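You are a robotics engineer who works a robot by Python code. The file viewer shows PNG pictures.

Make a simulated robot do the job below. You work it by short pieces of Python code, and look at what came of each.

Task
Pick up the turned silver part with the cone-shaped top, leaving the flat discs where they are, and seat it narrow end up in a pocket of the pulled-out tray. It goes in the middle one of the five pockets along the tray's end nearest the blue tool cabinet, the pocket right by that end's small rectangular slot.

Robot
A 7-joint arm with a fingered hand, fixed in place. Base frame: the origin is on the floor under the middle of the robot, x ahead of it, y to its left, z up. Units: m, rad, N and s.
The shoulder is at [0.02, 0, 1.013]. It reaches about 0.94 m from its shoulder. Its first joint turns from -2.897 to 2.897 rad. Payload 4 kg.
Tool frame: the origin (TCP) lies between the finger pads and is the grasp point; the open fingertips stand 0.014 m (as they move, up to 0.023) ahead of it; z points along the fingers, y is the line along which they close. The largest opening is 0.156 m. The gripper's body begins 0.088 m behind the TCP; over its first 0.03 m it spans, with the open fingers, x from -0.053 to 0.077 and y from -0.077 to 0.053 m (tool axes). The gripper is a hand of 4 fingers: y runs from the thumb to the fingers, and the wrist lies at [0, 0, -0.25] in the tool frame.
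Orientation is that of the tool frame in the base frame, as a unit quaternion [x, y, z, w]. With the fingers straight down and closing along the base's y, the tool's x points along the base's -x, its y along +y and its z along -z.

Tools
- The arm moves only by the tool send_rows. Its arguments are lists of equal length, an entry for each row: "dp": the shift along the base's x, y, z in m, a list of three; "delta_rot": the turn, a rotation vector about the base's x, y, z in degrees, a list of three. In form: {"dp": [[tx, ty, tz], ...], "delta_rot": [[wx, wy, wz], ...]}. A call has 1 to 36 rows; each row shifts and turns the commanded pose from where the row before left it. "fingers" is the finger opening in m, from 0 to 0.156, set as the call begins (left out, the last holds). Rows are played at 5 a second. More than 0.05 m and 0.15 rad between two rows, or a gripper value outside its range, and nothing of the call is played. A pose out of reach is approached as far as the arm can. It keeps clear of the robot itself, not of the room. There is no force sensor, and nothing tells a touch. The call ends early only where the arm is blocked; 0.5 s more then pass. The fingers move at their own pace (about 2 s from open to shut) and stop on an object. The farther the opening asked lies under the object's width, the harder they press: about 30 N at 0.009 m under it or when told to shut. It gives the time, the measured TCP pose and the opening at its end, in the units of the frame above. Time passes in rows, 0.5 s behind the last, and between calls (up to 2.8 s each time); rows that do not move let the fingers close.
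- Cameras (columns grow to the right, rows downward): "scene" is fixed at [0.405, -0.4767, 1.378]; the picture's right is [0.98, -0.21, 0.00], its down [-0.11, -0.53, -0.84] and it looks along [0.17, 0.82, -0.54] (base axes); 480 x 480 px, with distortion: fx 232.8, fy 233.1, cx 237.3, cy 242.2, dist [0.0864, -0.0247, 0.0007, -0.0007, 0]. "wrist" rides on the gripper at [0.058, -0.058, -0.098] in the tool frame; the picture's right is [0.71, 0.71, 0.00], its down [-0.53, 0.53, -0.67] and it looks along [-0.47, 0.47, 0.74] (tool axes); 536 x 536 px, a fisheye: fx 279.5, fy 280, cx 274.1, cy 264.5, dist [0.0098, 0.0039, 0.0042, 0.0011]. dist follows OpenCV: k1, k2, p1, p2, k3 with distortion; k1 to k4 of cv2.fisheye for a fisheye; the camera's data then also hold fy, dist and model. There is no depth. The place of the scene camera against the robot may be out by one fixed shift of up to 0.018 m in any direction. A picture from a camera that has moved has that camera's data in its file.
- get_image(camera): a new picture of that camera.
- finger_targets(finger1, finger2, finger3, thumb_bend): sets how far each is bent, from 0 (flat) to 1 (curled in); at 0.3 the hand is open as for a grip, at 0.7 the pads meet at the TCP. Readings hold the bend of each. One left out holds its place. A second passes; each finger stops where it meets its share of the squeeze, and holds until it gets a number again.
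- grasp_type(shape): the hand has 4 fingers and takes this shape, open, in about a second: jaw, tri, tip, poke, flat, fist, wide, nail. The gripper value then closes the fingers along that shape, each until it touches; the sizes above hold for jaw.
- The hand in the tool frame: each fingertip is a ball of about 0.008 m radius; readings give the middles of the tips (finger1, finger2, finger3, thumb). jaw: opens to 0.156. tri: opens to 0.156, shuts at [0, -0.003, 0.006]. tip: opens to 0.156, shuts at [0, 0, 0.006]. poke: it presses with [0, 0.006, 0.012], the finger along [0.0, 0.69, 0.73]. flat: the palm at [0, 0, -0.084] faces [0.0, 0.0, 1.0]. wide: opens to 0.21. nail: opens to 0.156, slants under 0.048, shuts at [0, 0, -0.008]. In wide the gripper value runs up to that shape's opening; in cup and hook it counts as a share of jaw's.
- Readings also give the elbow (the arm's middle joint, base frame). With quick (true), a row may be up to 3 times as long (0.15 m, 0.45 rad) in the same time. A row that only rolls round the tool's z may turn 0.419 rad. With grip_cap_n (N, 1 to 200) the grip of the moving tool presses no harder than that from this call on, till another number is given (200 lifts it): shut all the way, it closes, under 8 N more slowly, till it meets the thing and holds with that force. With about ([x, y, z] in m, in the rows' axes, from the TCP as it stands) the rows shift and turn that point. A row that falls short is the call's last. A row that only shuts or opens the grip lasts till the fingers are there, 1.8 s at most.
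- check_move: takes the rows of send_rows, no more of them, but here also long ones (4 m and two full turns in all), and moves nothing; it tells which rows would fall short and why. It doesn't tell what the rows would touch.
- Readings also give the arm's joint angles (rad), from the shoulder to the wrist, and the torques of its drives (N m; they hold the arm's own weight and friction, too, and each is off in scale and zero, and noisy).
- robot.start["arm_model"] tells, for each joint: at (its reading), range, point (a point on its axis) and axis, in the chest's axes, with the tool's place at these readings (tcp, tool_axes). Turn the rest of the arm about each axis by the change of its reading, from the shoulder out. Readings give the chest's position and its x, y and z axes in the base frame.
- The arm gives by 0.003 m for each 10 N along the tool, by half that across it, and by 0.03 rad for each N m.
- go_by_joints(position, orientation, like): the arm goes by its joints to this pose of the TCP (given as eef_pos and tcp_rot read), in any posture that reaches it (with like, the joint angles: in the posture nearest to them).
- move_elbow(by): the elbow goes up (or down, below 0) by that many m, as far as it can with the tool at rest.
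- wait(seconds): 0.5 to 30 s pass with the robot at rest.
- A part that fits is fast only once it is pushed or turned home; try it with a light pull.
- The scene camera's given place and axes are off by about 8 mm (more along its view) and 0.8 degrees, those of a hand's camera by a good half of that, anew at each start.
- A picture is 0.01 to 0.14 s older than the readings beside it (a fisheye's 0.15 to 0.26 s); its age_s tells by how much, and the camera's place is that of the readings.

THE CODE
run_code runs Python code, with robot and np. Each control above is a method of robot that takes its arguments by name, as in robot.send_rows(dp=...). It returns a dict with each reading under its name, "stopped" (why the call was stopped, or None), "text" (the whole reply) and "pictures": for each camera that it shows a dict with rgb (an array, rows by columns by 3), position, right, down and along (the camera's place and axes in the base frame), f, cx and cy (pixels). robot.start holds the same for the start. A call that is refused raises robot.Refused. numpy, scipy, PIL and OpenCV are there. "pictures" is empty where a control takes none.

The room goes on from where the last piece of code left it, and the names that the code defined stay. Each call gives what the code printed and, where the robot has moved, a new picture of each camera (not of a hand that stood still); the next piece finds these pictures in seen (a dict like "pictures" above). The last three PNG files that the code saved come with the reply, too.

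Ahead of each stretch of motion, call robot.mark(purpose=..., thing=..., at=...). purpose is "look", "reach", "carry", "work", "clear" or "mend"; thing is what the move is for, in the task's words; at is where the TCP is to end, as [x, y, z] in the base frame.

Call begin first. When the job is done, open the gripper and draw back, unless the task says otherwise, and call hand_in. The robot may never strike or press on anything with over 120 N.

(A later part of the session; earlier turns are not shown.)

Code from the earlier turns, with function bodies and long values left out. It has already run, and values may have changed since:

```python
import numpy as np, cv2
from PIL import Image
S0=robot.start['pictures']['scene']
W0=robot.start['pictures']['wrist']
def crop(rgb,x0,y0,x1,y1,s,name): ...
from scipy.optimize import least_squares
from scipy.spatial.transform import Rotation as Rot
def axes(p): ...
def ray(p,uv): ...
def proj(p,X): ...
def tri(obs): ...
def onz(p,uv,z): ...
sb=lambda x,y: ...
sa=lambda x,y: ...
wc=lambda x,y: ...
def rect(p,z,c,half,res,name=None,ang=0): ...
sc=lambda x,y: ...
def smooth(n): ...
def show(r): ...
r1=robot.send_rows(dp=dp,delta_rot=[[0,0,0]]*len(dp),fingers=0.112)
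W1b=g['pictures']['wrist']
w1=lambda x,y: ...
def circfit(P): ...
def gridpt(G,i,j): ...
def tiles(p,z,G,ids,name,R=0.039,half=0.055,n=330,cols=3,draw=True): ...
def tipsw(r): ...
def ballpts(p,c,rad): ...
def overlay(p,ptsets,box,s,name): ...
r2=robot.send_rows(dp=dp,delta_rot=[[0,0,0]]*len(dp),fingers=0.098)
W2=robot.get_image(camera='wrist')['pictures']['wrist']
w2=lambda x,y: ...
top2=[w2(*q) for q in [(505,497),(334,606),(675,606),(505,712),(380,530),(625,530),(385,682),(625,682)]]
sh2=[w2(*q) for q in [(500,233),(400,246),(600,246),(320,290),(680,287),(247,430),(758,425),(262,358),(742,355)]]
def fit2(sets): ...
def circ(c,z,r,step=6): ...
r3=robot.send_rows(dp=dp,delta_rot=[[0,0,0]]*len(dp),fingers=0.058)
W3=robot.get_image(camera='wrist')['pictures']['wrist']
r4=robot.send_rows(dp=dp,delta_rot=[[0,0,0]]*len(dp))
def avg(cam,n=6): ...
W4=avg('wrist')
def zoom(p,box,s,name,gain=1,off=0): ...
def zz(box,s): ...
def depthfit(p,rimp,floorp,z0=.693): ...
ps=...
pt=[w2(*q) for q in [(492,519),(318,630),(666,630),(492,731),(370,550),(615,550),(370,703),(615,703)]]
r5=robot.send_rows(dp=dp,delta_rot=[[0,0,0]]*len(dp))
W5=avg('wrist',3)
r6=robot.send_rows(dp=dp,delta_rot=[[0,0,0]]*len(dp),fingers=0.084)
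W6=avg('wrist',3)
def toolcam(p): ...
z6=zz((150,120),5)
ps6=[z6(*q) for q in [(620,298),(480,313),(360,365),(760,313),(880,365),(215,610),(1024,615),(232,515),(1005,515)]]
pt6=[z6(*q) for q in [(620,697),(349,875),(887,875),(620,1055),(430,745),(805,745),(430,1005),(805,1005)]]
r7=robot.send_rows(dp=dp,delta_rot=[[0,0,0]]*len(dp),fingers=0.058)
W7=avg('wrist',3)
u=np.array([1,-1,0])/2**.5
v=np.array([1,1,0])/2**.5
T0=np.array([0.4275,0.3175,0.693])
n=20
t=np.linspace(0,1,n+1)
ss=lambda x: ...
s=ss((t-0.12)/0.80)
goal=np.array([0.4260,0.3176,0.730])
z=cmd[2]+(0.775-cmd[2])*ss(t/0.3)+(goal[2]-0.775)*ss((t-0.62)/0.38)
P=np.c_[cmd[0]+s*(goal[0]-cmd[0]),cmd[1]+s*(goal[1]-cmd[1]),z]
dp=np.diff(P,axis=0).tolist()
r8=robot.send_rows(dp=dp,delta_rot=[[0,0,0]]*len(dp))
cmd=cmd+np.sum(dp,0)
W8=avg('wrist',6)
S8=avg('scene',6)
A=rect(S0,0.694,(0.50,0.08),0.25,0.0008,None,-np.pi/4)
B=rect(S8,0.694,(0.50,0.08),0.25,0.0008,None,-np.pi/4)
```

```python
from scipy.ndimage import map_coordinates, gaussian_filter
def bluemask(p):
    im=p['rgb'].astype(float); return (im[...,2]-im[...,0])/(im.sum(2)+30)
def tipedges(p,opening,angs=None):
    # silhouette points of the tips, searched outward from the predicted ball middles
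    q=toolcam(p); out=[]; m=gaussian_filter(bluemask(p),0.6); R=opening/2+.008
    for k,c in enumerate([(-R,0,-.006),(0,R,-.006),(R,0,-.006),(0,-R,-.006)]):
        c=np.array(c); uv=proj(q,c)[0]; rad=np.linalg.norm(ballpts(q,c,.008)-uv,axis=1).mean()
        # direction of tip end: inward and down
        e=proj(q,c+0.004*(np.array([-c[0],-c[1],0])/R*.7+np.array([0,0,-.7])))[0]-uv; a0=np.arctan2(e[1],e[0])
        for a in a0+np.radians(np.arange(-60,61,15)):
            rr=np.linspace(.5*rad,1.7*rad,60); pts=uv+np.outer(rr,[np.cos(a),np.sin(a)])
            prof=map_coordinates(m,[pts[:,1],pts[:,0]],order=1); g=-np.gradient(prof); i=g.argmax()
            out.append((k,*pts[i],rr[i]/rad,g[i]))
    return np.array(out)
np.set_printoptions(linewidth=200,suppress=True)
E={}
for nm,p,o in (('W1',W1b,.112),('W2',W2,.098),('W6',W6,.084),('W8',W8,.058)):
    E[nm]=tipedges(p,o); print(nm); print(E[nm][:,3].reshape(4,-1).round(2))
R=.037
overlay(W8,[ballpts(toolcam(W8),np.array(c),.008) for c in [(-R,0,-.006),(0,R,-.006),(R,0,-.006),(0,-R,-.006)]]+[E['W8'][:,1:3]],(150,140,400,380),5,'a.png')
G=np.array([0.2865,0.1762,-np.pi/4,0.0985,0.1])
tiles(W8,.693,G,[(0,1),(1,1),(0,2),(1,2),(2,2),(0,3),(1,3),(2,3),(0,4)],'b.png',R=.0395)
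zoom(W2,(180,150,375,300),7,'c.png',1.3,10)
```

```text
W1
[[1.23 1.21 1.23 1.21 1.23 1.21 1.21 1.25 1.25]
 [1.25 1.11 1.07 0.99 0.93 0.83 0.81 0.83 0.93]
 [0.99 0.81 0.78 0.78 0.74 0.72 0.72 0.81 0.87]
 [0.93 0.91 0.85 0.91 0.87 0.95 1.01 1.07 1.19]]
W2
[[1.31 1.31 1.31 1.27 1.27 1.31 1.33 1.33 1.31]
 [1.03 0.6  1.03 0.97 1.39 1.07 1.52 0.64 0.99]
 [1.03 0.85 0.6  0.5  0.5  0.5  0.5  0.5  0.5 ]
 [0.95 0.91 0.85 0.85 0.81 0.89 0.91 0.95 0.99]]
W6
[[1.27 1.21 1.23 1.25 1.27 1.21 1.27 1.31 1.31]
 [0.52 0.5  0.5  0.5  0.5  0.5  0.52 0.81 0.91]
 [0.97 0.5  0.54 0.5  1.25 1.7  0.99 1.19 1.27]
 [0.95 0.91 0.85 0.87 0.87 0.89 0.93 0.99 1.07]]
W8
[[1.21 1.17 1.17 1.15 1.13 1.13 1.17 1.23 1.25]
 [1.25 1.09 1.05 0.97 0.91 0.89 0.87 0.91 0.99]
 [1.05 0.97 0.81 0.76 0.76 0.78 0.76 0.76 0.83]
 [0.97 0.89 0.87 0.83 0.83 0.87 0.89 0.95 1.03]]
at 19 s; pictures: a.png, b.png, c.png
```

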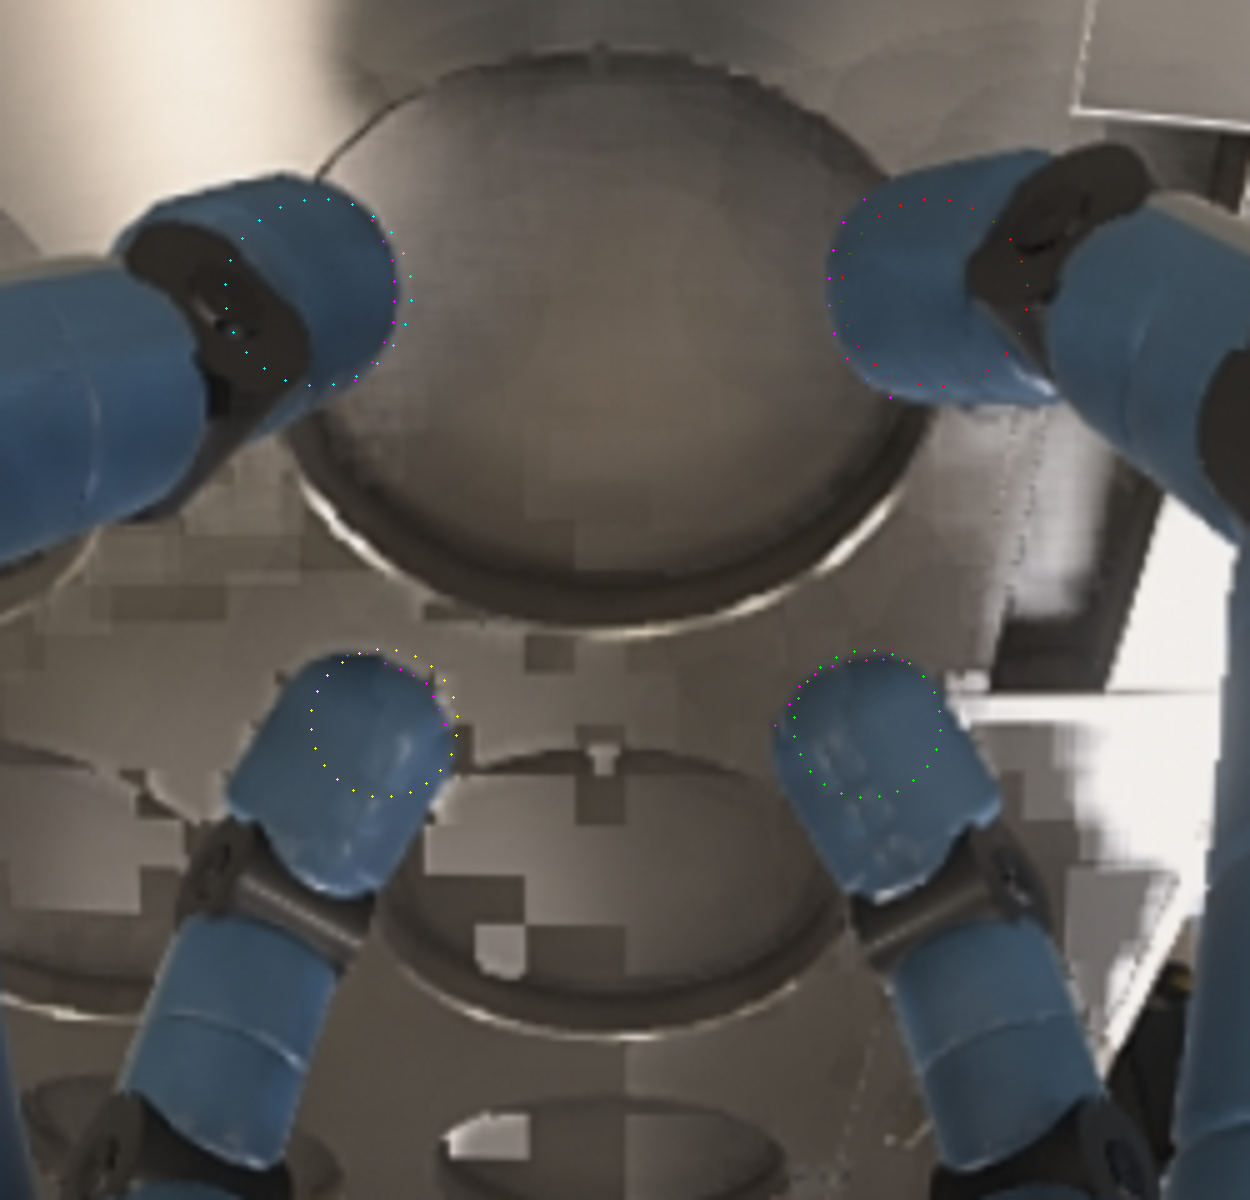

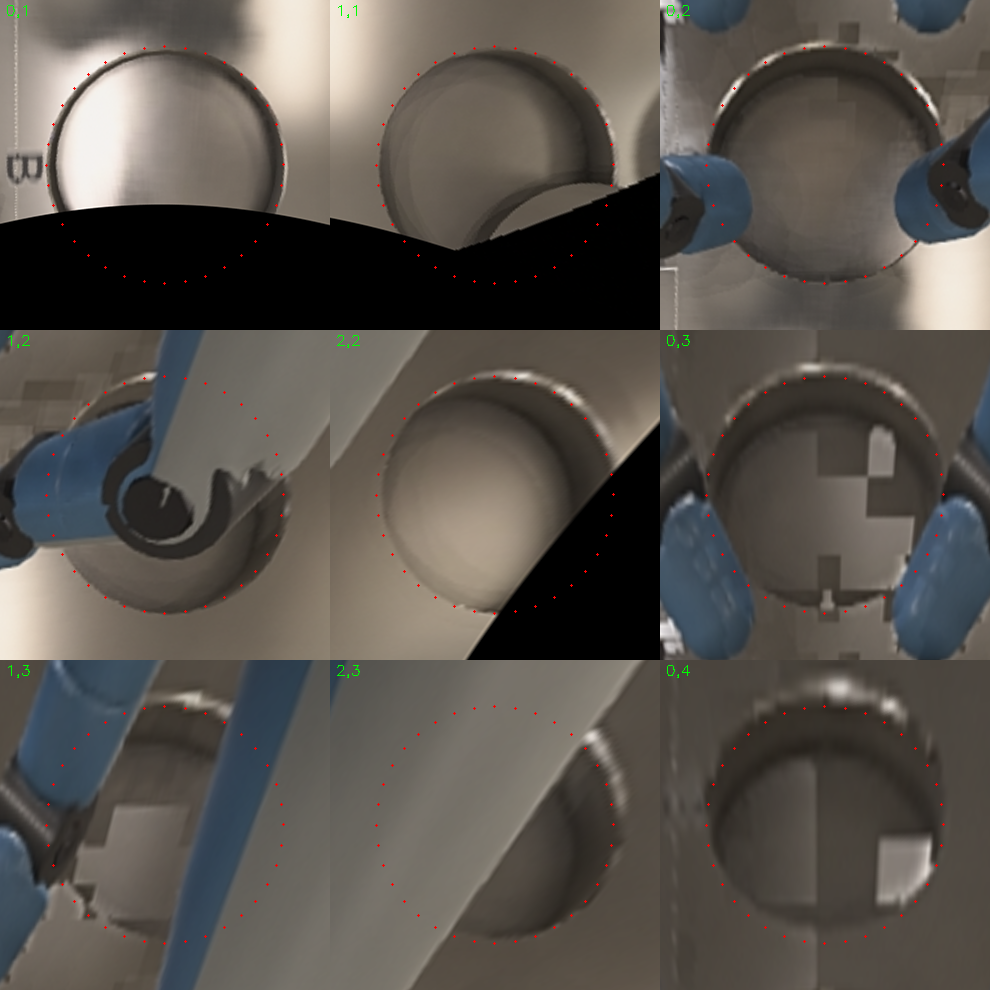

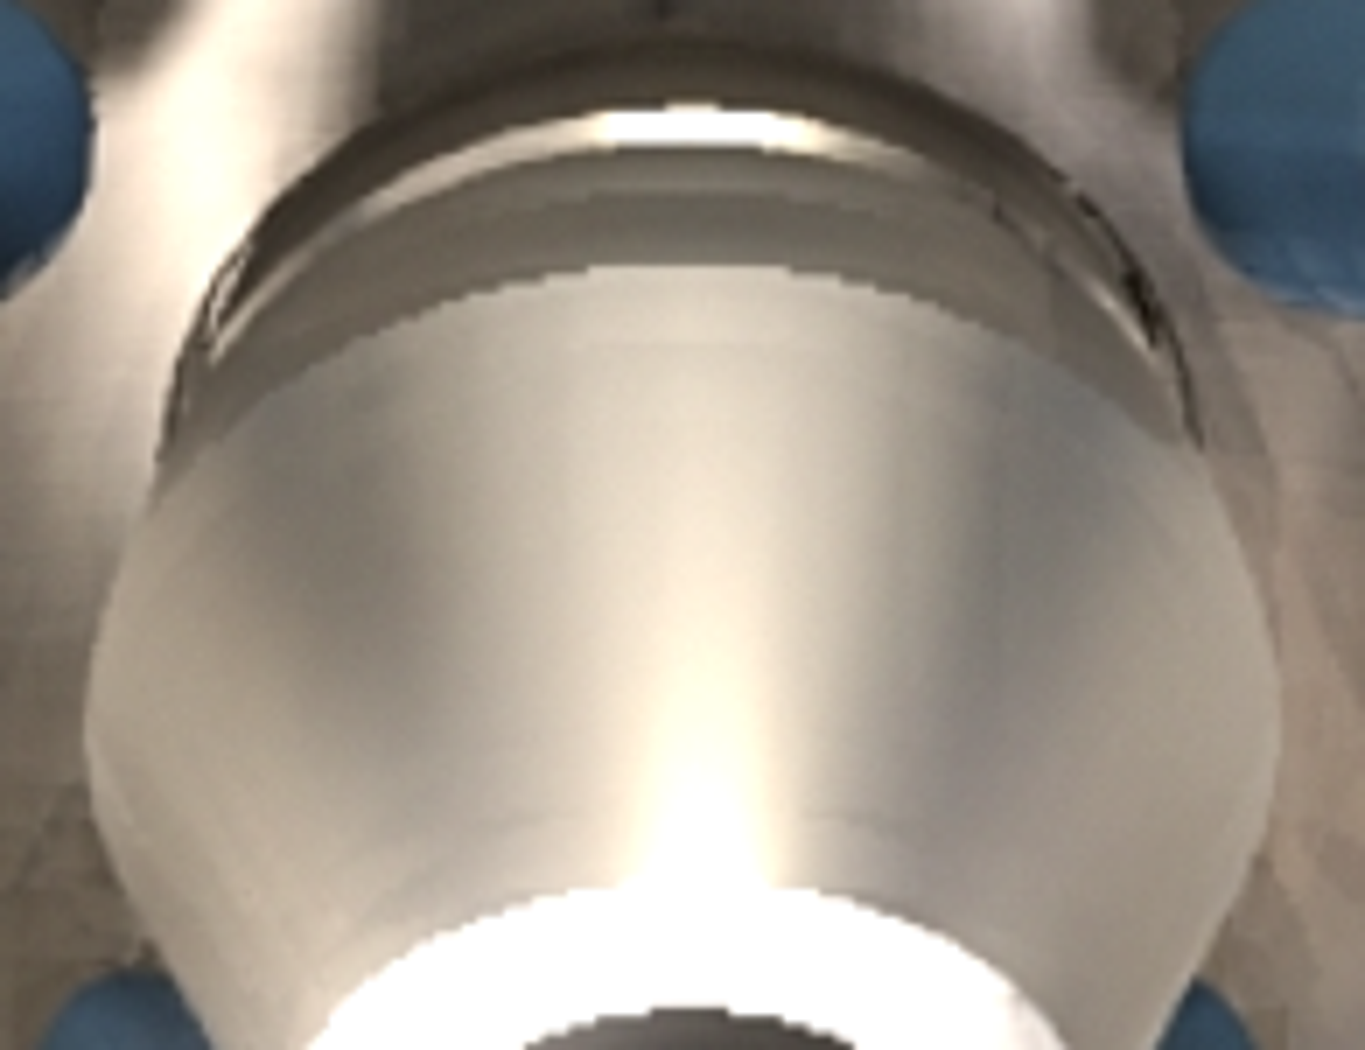

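```python
def rimpts(p,z,c,R0=.0397,step=8,lo=-.003,hi=.0045):
    gray=gaussian_filter(p['rgb'].astype(float).mean(2),0.5); bm=bluemask(p); out=[]
    for a in np.radians(np.arange(0,360,step)):
        rr=np.linspace(R0+lo,R0+hi,46); X=np.c_[c[0]+rr*np.cos(a),c[1]+rr*np.sin(a),np.full(len(rr),z)]
        uv=proj(p,X)
        if uv.min()<3 or uv.max()>532 or np.hypot(uv[:,0]-274,uv[:,1]-264).max()>305: continue
        if map_coordinates(bm,[uv[:,1],uv[:,0]],order=1).max()>0.0: continue
        pr=map_coordinates(gray,[uv[:,1],uv[:,0]],order=3); L=np.linalg.norm(uv[-1]-uv[0])/45
        g=np.abs(np.gradient(pr))/L
        pk=[i for i in range(2,44) if g[i]>=g[i-1] and g[i]>=g[i+1] and g[i]>max(3,.45*g.max())]
        if pk: out.append(uv[pk[-1]])
    return np.array(out).reshape(-1,2)
# views: picture, commanded TCP, read TCP, yaw, pockets
views=[(W0,[.2139,.3497,.862],robot.start['eef_pos'],[(0,0),(1,0),(0,1),(1,1),(0,2),(2,2)]),
       (W1b,[.496,-.033,.81],r1['eef_pos'],[(1,0),(0,0)]),
       (W4,[.4939,-.0322,.7715],r4['eef_pos'],[(1,0),(1,1),(0,0)]),
       (W8,[.426,.3176,.73],r8['eef_pos'],[(0,1),(1,1),(0,2),(1,2),(2,2),(0,3)])]
Rdown=np.diag([-1.,1,-1])
A0=np.array([[.70711,.70711,0],[0,0,0],[0,0,0]])
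At=np.mean([axes(p)@Rot.from_quat([-.0007,1,.0007,0]).as_matrix() for p in (W0,W1b,W2,W3,W4,W5,W6,W7,W8)],0); U_,_,Vt=np.linalg.svd(At); At=U_@Vt
print(At)
for p,c,rd in [(W0,[.2139,.3497,.862],robot.start['eef_pos']),(W1b,[.496,-.033,.81],r1['eef_pos']),(W2,[.4953,-.0336,.7165],r2['eef_pos']),(W3,[.4939,-.0322,.716],r3['eef_pos']),(W4,[.4939,-.0322,.772],r4['eef_pos']),(W5,[.4939,-.0322,.715],r5['eef_pos']),(W6,[.4939,-.0322,.729],r6['eef_pos']),(W7,[.4939,-.0322,.73],r7['eef_pos']),(W8,[.426,.3176,.73],r8['eef_pos'])]:
    print(((p['position']-c)*1000).round(1),((np.array(rd)-c)*1000).round(1))
obs=[]
for vi,(p,c,rd,ids) in enumerate(views):
    for ij in ids:
        P=rimpts(p,.693,gridpt(G,*ij)); obs.append((vi,ij,P)); print(vi,ij,len(P),end='; ')
for vi in (0,3):
    overlay(views[vi][0],[np.vstack([o[2] for o in obs if o[0]==vi])],(0,0,400,400),3,'ab'[vi>0]+'.png')
```

```text
[[ 0.70704338  0.70716883  0.00138049]
 [-0.52511085  0.52632321 -0.66876189]
 [-0.47365415  0.47211876  0.74347537]]
[-59.6 -58.1  99.4] [0. 0. 0.]
[-59.6 -60.5  98.4] [-0.3 -0.3  1.5]
[-59.2 -58.2  99.4] [ 0.7 -1.2  1.6]
[-58.8 -59.2 100.1] [ 0.7 -0.3  0.2]
[-61.  -58.5  98.3] [-1.   0.1  2. ]
[-58.4 -60.   99.6] [ 0.  -1.   1.5]
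[-58.4 -60.8  98.4] [-0.7 -0.8 -0.4]
[-59.5 -60.4  97.7] [ 0.2 -1.1  0.4]
[-59.5 -59.2 100.7] [-1.3 -0.8  1.8]
0 (0, 0) 33; 0 (1, 0) 33; 0 (0, 1) 19; 0 (1, 1) 29; 0 (0, 2) 42; 0 (2, 2) 28; 1 (1, 0) 26; 1 (0, 0) 20; 2 (1, 0) 40; 2 (1, 1) 14; 2 (0, 0) 1; 3 (0, 1) 28; 3 (1, 1) 25; 3 (0, 2) 34; 3 (1, 2) 26; 3 (2, 2) 30; 3 (0, 3) 29;
at 19 s; pictures: a.png, b.png
```

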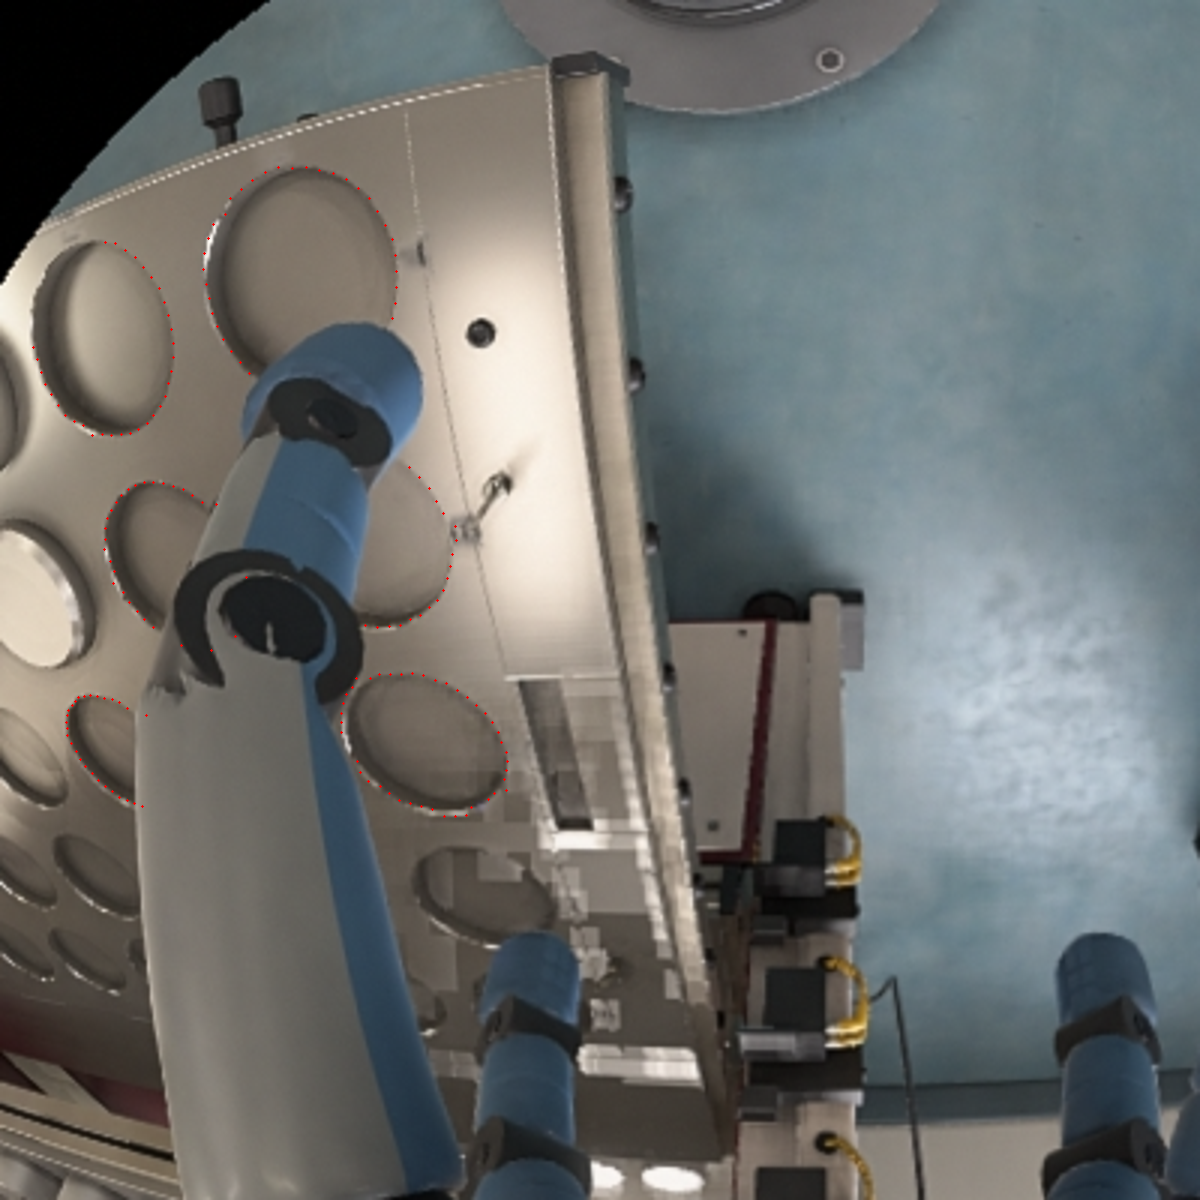

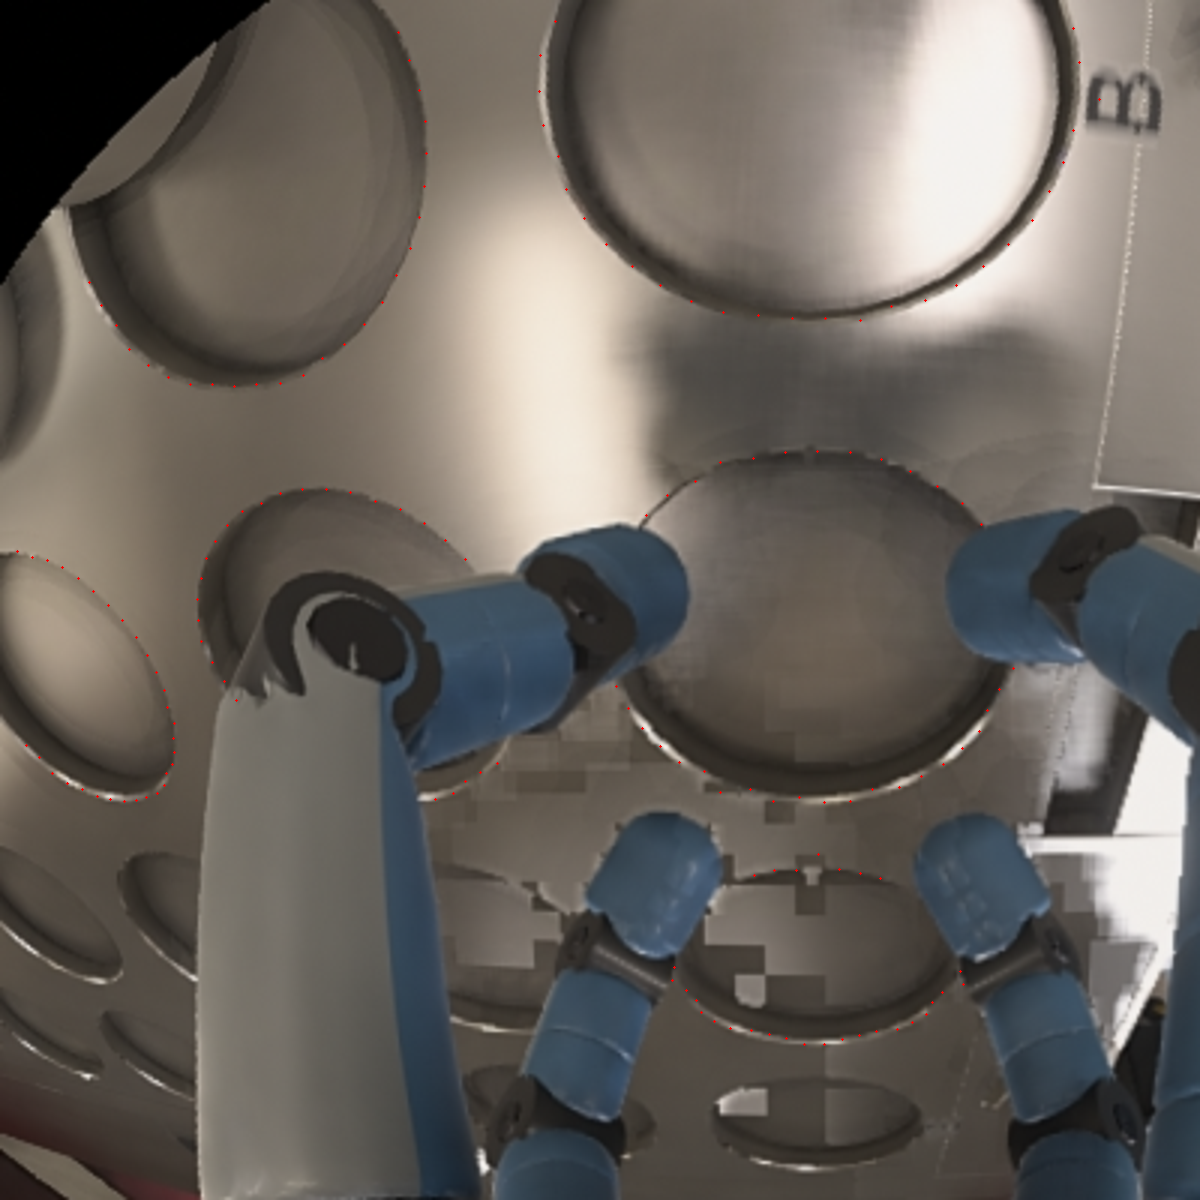

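```python
def adj(p,dpos,drot):
    q=dict(p); q['position']=p['position']+dpos; A=axes(p)@Rot.from_rotvec(drot).as_matrix().T
    q['right'],q['down'],q['along']=A; return q
def camadj(p,rc,tc=np.zeros(3)):
    # rc, tc in the camera's own axes
    return adj(p,tc@axes(p),rc@axes(p))
def BA(views,obs,usetc=False):
    nv=len(views)
    def cams(x): 
        return [adj(camadj(v[0],x[7:10],x[10:13]),x[13+6*i:16+6*i],x[16+6*i:19+6*i]) for i,v in enumerate(views)]
    def res(x):
        C=cams(x); out=[]
        for vi,ij,P in obs:
            if len(P)<5: continue
            X=onz(C[vi],P,x[5]); D=np.linalg.norm(X-C[vi]['position'],axis=1)
            e=(np.linalg.norm(X[:,:2]-gridpt(x,*ij),axis=1)-x[6])/(D**2/(C[vi]['position'][2]-x[5])/280*0.8)
            out+=list(np.sign(e)*np.sqrt(2*(np.sqrt(1+e*e)-1)))
        out+=list(x[7:10]/.006)+list(x[10:13]/(.003 if usetc else 1e-5))
        for i in range(nv): out+=list(x[13+6*i:16+6*i]/.0009)+list(x[16+6*i:19+6*i]/.0015)
        return np.array(out)
    x0=np.r_[G,.693,.0397,np.zeros(6+6*nv)]
    s=least_squares(res,x0,x_scale=1e-3); J=s.jac; sd=np.sqrt(np.diag(np.linalg.inv(J.T@J)))
    return s.x,sd,cams(s.x),np.std(s.fun)
x,sd,C,e=BA(views,obs)
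print(x[:13].round(4),sd[:13].round(4),e,sep='\n'); print((x[13:].reshape(-1,6)*1000).round(1))
G1=x[:5].copy(); z0=x[5]; rc=x[7:10].copy()
print('target',gridpt(G1,0,2),'source',gridpt(G1,3,0))
# fallen part: lower edge in W8
zc8=zz((0,0),6)
pb8=[zc8(*q) for q in [(150,409),(200,396),(260,358),(310,310),(355,250),(395,180),(428,105)]]
X=onz(C[3],pb8,z0); print('edge fit',circfit(X))
f=least_squares(lambda c:np.linalg.norm(X[:,:2]-c,axis=1)-.037,[.41,.12]); print(f.x,f.fun.round(4))
# scene: top of part, against the first picture's known place
s8=zz((170,275),11)
a=onz(S8,s8(395,293),z0+.0465)[0]; b=onz(S0,sc(433,372),z0+.0465+.0135)[0]; print(a,b)
for ij,q in (((1,0),(222,478)),((1,1),(420,278)),((0,1),(208,165)),((1,2),(585,105))): print(ij,onz(S8,s8(*q),z0)[0][:2]-gridpt(G1,*ij))
```

```text
[ 0.2867  0.1746 -0.7849  0.0983  0.1004  0.6937  0.0396  0.0022 -0.001  -0.0014  0.     -0.      0.    ]
[0.0006 0.0006 0.0025 0.0003 0.0003 0.0007 0.0001 0.0018 0.0018 0.002  0.     0.     0.    ]
0.7216917327266446
[[-0.3 -0.5  0.4 -0.8 -0.4  0.3]
 [-0.4  0.7  0.7  0.7  0.4  0.1]
 [ 0.  -0.4 -0.3 -0.2 -0.1 -0.4]
 [ 0.7  0.1 -0.8  0.1  0.2 -0. ]]
target [0.42864143 0.3166792 ] source [ 0.49530901 -0.03373072]
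edge fit (array([0.41794463, 0.12543956]), np.float64(0.03758284219705942), np.float64(0.00010645731472616153))
[0.41817538 0.12602295] [-0.0001  0.0002  0.     -0.0001 -0.0001 -0.0001  0.0002]
[0.41495246 0.12656771 0.74022258] [ 0.49641206 -0.03252716  0.75372258]
(1, 0) [-0.00220971 -0.00113327]
(1, 1) [-0.00229596 -0.00057768]
(0, 1) [-0.00398985  0.00227047]
(1, 2) [-0.00291654  0.00250009]
at 19 s; pictures: none, as the robot has not moved
```

```python
robot.mark(purpose='mend',thing='turned silver part with the cone-shaped top',at=[0.417,0.126,0.709])
goal=np.array([0.4165,0.1265,0.768]); n=12; t=np.linspace(0,1,n+1); s=ss(t)
z=cmd[2]+(0.775-cmd[2])*ss(t/0.5)+(goal[2]-0.775)*ss((t-0.7)/0.3)
P=np.c_[cmd[0]+s*(goal[0]-cmd[0]),cmd[1]+s*(goal[1]-cmd[1]),z]
dp=np.diff(P,axis=0).tolist(); dr=[[0,0,37.5*w] for w in np.diff(s)]
print(robot.check_move(dp=dp,delta_rot=dr)['text'])
r9=robot.send_rows(dp=dp,delta_rot=dr,fingers=0.086)
cmd=cmd+np.sum(dp,0); yaw=37.5; show(r9); print(cmd)
W9=avg('wrist',6); print({k:v for k,v in W9.items() if k!='rgb'})
zoom(W9,(140,90,410,340),4,'a.png',1.2,10)
```

```text
every row is in reach
fingertips at the last pose, as now bent (base frame): [[0.386, 0.102, 0.762], [0.394, 0.155, 0.762], [0.445, 0.147, 0.762], [0.439, 0.096, 0.762]]
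stopped None
t 22.1
eef_pos [0.4161, 0.1254, 0.7673]
tcp_rot [-0.32, 0.947, 0.003, 0.002]
gripper_width 0.0857
bend [0.48, 0.48, 0.48, 0.48]
fingertips [[0.0512, 0.0, 0.006], [-0.0005, 0.0512, 0.0067], [-0.0506, -0.0004, 0.006], [-0.0002, -0.0508, 0.0055]]
joint angles [-0.363, 0.438, -0.066, 2.08, 0.056, 0.621, -1.963]
joint torques [0.26, -15.04, 0.04, -4.9, -0.07, -0.03, 0.0]
[0.4165 0.1265 0.768 ]
{'position': array([0.4039, 0.0425, 0.8661]), 'right': array([-0.9909,  0.1345, -0.0016]), 'down': array([0.0985, 0.7344, 0.6715]), 'along': array([ 0.0916,  0.6653, -0.7409]), 'f': 279.5, 'cx': 274.1, 'cy': 264.5, 'fy': 280.0, 'dist': array([0.0098, 0.0039, 0.0042, 0.0011]), 'model': 'fisheye', 'age_s': 0.185}
at 22 s; pictures: scene, wrist, a.png
```

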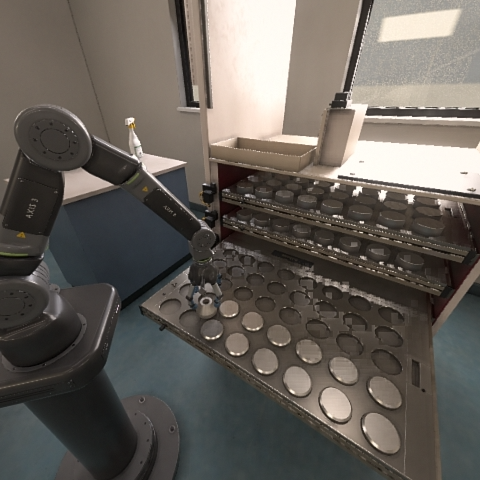

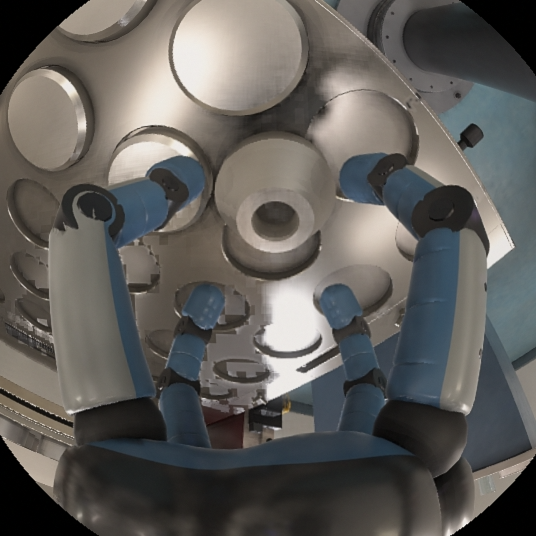

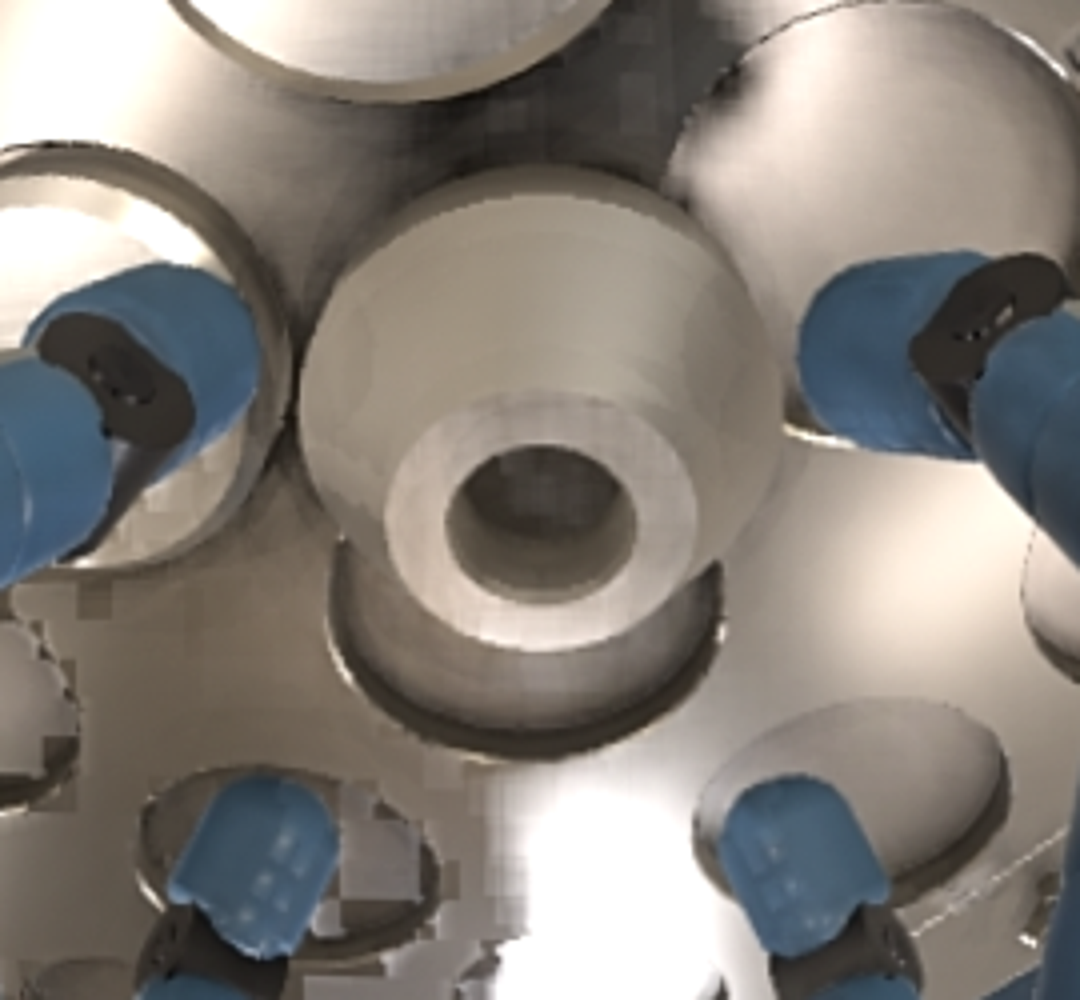

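```python
G=G1.copy()
views.append((W9,cmd.copy(),r9['eef_pos'],[(1,0),(1,1),(0,1),(1,2),(3,2),(2,2),(0,2)]))
for ij in views[-1][3]:
    P=rimpts(W9,z0,gridpt(G,*ij),lo=-.003,hi=.003); obs.append((4,ij,P)); print(ij,len(P),end='; ')
x,sd,C,e=BA(views,obs,usetc=True)
print(); print(x[:13].round(4),sd[:13].round(4),e,sep='\n'); print((x[13:].reshape(-1,6)*1000).round(1))
G2=x[:5].copy(); z0=x[5]; c9=C[4]
z9=zz((140,90),4)
pb9=[z9(*q) for q in [(545,165),(470,174),(400,208),(620,176),(680,205)]]
ps9=[z9(*q) for q in [(545,194),(460,207),(380,247),(320,325),(299,405),(315,490),(630,207),(705,250),(765,325),(785,410),(765,500)]]
pt9=[z9(*q) for q in [(543,392),(385,520),(697,520),(540,652),(430,428),(655,430),(428,612),(652,612)]]
for nm,P,zs in (('bottom',pb9,(0,)),('shoulder',ps9,(.015,.0195,.023)),('top',pt9,(.044,.0465,.049))):
    for z in zs:
        c,r,e=circfit(onz(c9,P,z0+z)); print(nm,z,c.round(4),round(r,4),round(e,5))
X=onz(c9,pb9,z0); f=least_squares(lambda c:np.linalg.norm(X[:,:2]-c,axis=1)-.0373,[.41,.12]); print(f.x,f.fun.round(4))
X=onz(C[3],pb8,z0); f8=least_squares(lambda c:np.linalg.norm(X[:,:2]-c,axis=1)-.0373,[.41,.12]); print(f8.x)
pc=f.x
tips=[pc+.051*np.array([np.cos(a),np.sin(a)]) for a in np.radians(yaw+np.arange(4)*90)]
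overlay(c9,[proj(c9,circ(tp,z0+.012,.010,15)) for tp in tips]+[np.vstack([proj(c9,circ(gridpt(G2,*ij),z0+.009,.0378)) for ij in((2,0),(2,1))]+[proj(c9,circ(pc,z0+h,r)) for h,r in((0,.0373),(.0465,.021))])],(90,0,440,300),3,'a.png')
for tp in tips: print([round(np.linalg.norm(tp-gridpt(G2,*ij))-.038,4) for ij in((2,0),(2,1))])
```

```text
(1, 0) 28; (1, 1) 34; (0, 1) 37; (1, 2) 34; (3, 2) 35; (2, 2) 17; (0, 2) 35; 
[ 0.2865  0.1726 -0.785   0.0982  0.1004  0.6938  0.0396  0.0015 -0.0005 -0.0005 -0.0015 -0.0013 -0.0011]
[0.0016 0.0016 0.0024 0.0003 0.0003 0.0031 0.0001 0.0014 0.0017 0.0019 0.0015 0.0023 0.0025]
0.7365448615487671
[[-0.4 -0.5  0.5 -1.1 -0.5  0.5]
 [-0.5  0.7  0.6  0.5  0.4  0.2]
 [-0.1 -0.4 -0.4 -0.3 -0.1 -0.4]
 [ 0.7  0.1 -0.7 -0.3  0.   0.2]
 [ 0.3  0.1 -0.   0.8  0.9 -0.6]]
bottom 0 [0.4166 0.1254] 0.0398 7e-05
shoulder 0.015 [0.4165 0.1251] 0.0389 0.00018
shoulder 0.0195 [0.4162 0.1227] 0.0378 0.00018
shoulder 0.023 [0.4159 0.1208] 0.037 0.00017
top 0.044 [0.4167 0.1249] 0.0215 0.00013
top 0.0465 [0.4165 0.1233] 0.0211 0.00013
top 0.049 [0.4163 0.1217] 0.0206 0.00012
[0.41621055 0.1227002 ] [-0.0003 -0.      0.0002 -0.      0.0002]
[0.41777786 0.12372516]
[np.float64(0.086), np.float64(0.0251)]
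[np.float64(0.0976), np.float64(0.0877)]
[np.float64(0.0383), np.float64(0.0834)]
[np.float64(0.0152), np.float64(0.0161)]
at 22 s; pictures: a.png
```

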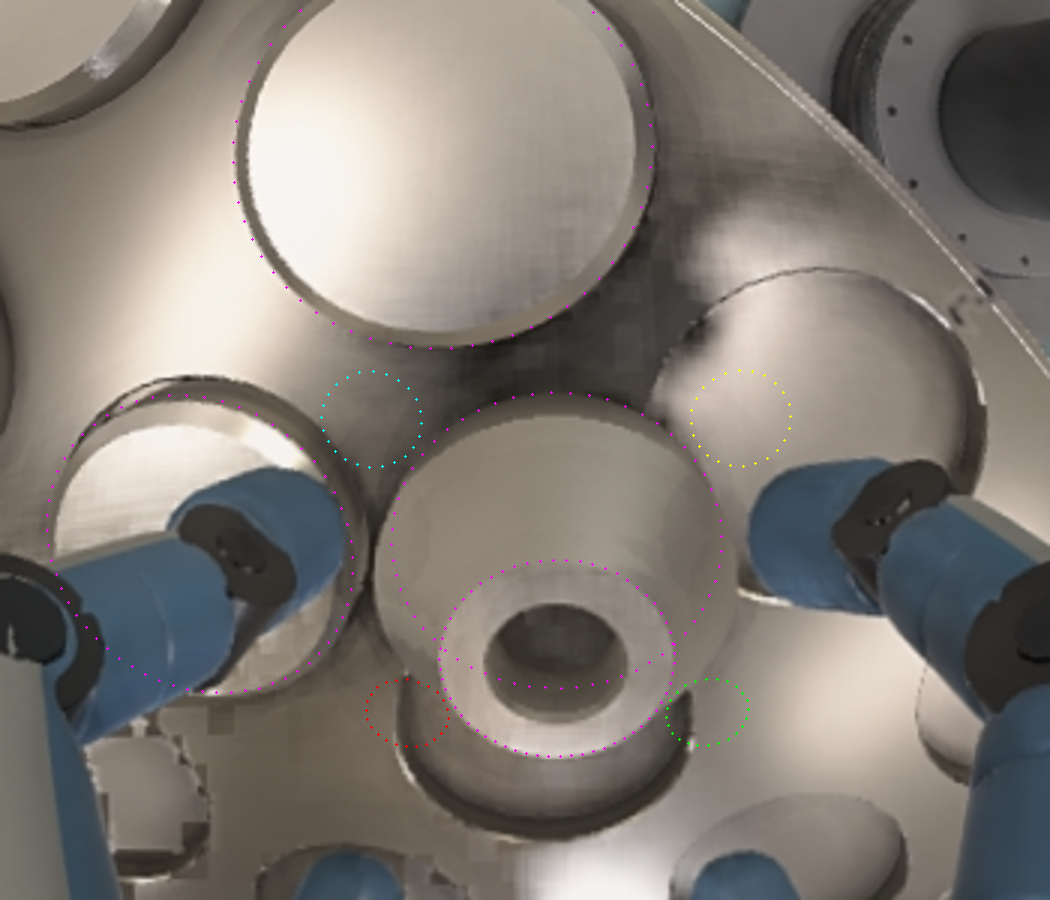

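```python
# the hand's middle in the camera's axes, from the picture in which the fingers had centred the part
ps7=[z6(*q) for q in [(620,299),(480,317),(400,348),(760,317),(840,348),(221,610),(1022,610),(235,690),(1008,690)]]
pt7=[z6(*q) for q in [(622,694),(355,872),(888,872),(622,1048),(433,743),(808,743),(433,1000),(808,1000)]]
def fitpart(p,ps,pt,rs=.0376,rt=.0211):
    def res(x):
        return 1000*np.r_[np.linalg.norm(onz(p,ps,x[2])[:,:2]-x[:2],axis=1)-rs,np.linalg.norm(onz(p,pt,x[2]+.027)[:,:2]-x[:2],axis=1)-rt]
    c=p['position']+p['along']*.13
    s=least_squares(res,c); return s.x,np.std(s.fun)
tc7=camadj(toolcam(W7),x[7:10]); a,e=fitpart(tc7,ps7,pt7); print('W7 shoulder in hand',a.round(4),e)
a4,e=fitpart(tc7,ps,pt); print('W4 shoulder in hand',a4.round(4),e)
hc=(np.r_[(a[:2]+a4[:2])/2,-.006]-tc7['position'])@axes(tc7).T
a9,e=fitpart(c9,ps9,pt9); print('W9 part',a9.round(4),e, a9[2]-z0)
h9=c9['position']+hc@axes(c9); print('hand middle',h9.round(4),'offset',(a9-h9).round(4),'tip height over tray',h9[2]-z0)
h8=C[3]['position']+hc@axes(C[3]); print('W8 hand middle',h8.round(4),'target',gridpt(G2,0,2).round(4),'tip height',h8[2]-z0)
```

```text
W7 shoulder in hand [ 0.001   0.0004 -0.0013] 0.2558955127585764
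W4 shoulder in hand [ 0.0002 -0.0005  0.0119] 0.2520189465189616
W9 part [0.415  0.1116 0.7595] 7.166115142884391 0.06566828802335223
hand middle [0.4169 0.1227 0.7623] offset [-0.0019 -0.0111 -0.0028] tip height over tray 0.06848209133304495
W8 hand middle [0.4252 0.3146 0.7258] target [0.4284 0.3146] tip height 0.032022382476149525
at 22 s; pictures: none, as the robot has not moved
```

```python
goal=np.array([0.4161,0.1267,0.7095])
w=np.array([.10,.21,.25,.21,.13,.07,.03]); dp=[(k*(goal-cmd)).tolist() for k in w]
r10=robot.send_rows(dp=dp,delta_rot=[[0,0,0]]*len(dp))
cmd=goal.copy(); show(r10)
W10=avg('wrist',6); print({k:v for k,v in W10.items() if k!='rgb'})
zoom(W10,(150,120,400,360),5,'a.png',1.2,10)
```

```text
stopped None
t 23.8
eef_pos [0.4162, 0.1258, 0.711]
tcp_rot [-0.323, 0.946, 0.002, 0.001]
gripper_width 0.0857
bend [0.48, 0.48, 0.48, 0.48]
fingertips [[0.0512, 0.0, 0.006], [-0.0005, 0.0512, 0.0067], [-0.0506, -0.0004, 0.006], [-0.0002, -0.0508, 0.0055]]
joint angles [-0.342, 0.583, -0.042, 2.068, 0.058, 0.489, -1.974]
joint torques [0.39, -15.29, -0.05, -4.15, 0.06, -0.07, -0.03]
{'position': array([0.4048, 0.0428, 0.8084]), 'right': array([-0.9923,  0.1242,  0.0013]), 'down': array([0.0928, 0.7346, 0.6721]), 'along': array([ 0.0825,  0.6671, -0.7404]), 'f': 279.5, 'cx': 274.1, 'cy': 264.5, 'fy': 280.0, 'dist': array([0.0098, 0.0039, 0.0042, 0.0011]), 'model': 'fisheye', 'age_s': 0.174}
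at 24 s; pictures: scene, wrist, a.png
```

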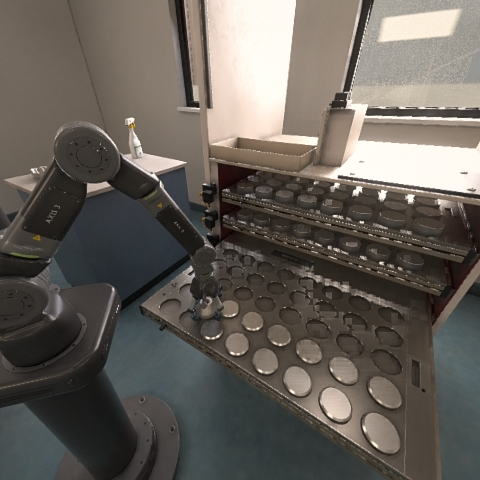

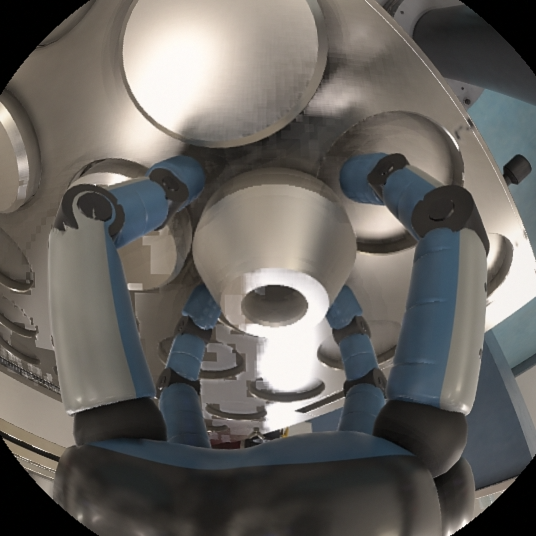

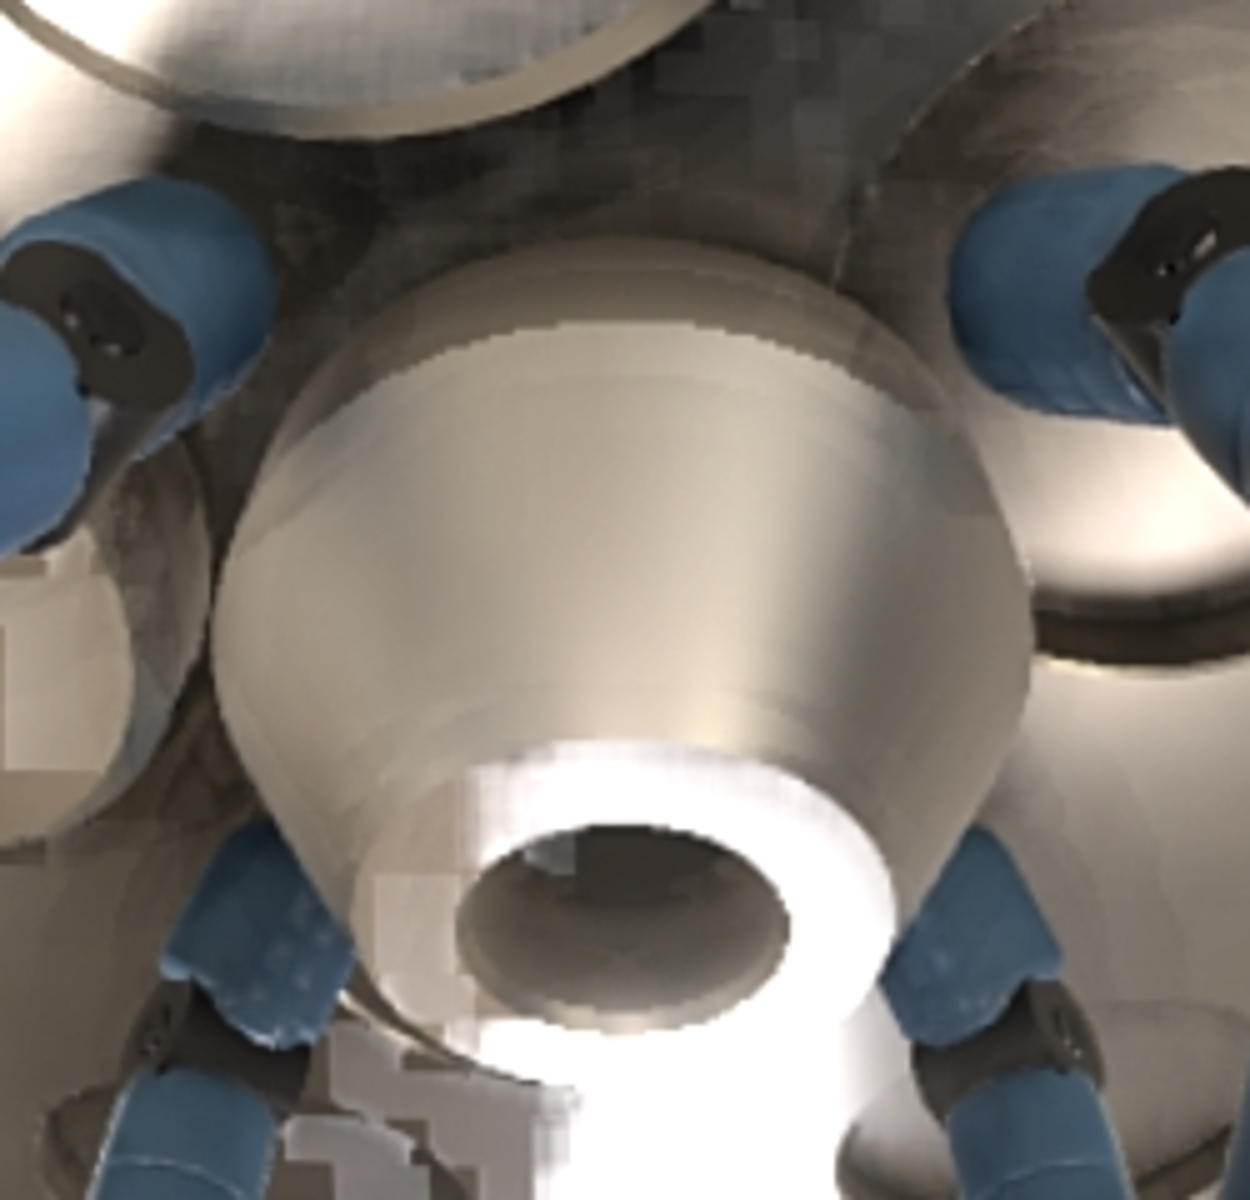

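```python
ps10=[z6(*q) for q in [(630,320),(500,333),(400,372),(300,445),(760,333),(860,372),(212,630),(1034,625),(228,555),(1020,555)]]
pt10=[z6(*q) for q in [(622,739),(353,912),(896,915),(470,770),(780,772),(870,840),(385,1005),(865,1005)]]
def fitpart(p,ps,pt,rs=.0376,rt=.0211,init=None):
    def res(x):
        return 1000*np.r_[np.linalg.norm(onz(p,ps,x[2])[:,:2]-x[:2],axis=1)-rs,np.linalg.norm(onz(p,pt,x[2]+.027)[:,:2]-x[:2],axis=1)-rt]
    s=least_squares(res,init if init is not None else [0,0,0.]); return s.x,np.std(s.fun)
print(fitpart(tc7,ps10,pt10))
print('W6',fitpart(tc7,ps6,pt6),'W7',a)
print('W2',fitpart(tc7,sh2,top2))
```

```text
(array([0.00050338, 0.00025835, 0.00385565]), np.float64(0.32760356666013546))
W6 (array([ 0.00050592, -0.00043031,  0.00009182]), np.float64(0.2113402380783987)) W7 [ 0.00103315  0.00038563 -0.00128188]
W2 (array([-0.00116183,  0.00033536,  0.00894673]), np.float64(0.27545401945091214))
at 24 s; pictures: none, as the robot has not moved
```

```python
r11=robot.send_rows(dp=[[0,0,0]]*3,delta_rot=[[0,0,0]]*3,fingers=0.0)
show(r11)
W11=avg('wrist',6); print(W11['position'])
def partcircs(p,a): return np.vstack([proj(p,circ(a,a[2]+h,r)) for h,r in((0,.0376),(.027,.0211),(-.0195,.0376))])
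a10=fitpart(tc7,ps10,pt10)[0]
overlay(W11,[partcircs(tc7,a10)],(150,120,400,360),5,'a.png')
```

```text
stopped None
t 25.4
eef_pos [0.4159, 0.1261, 0.711]
tcp_rot [-0.324, 0.946, 0.003, 0.001]
gripper_width 0.0691
bend [0.52, 0.52, 0.53, 0.52]
fingertips [[0.0435, 0.0003, 0.0061], [0.0, 0.0433, 0.0055], [-0.0405, 0.0, 0.006], [0.0002, -0.0407, 0.0056]]
joint angles [-0.34, 0.585, -0.04, 2.068, 0.059, 0.487, -1.976]
joint torques [0.45, -16.42, 0.17, -4.48, 0.09, -0.04, -0.03]
[0.4037 0.0428 0.8076]
at 25 s; pictures: scene, wrist, a.png
```

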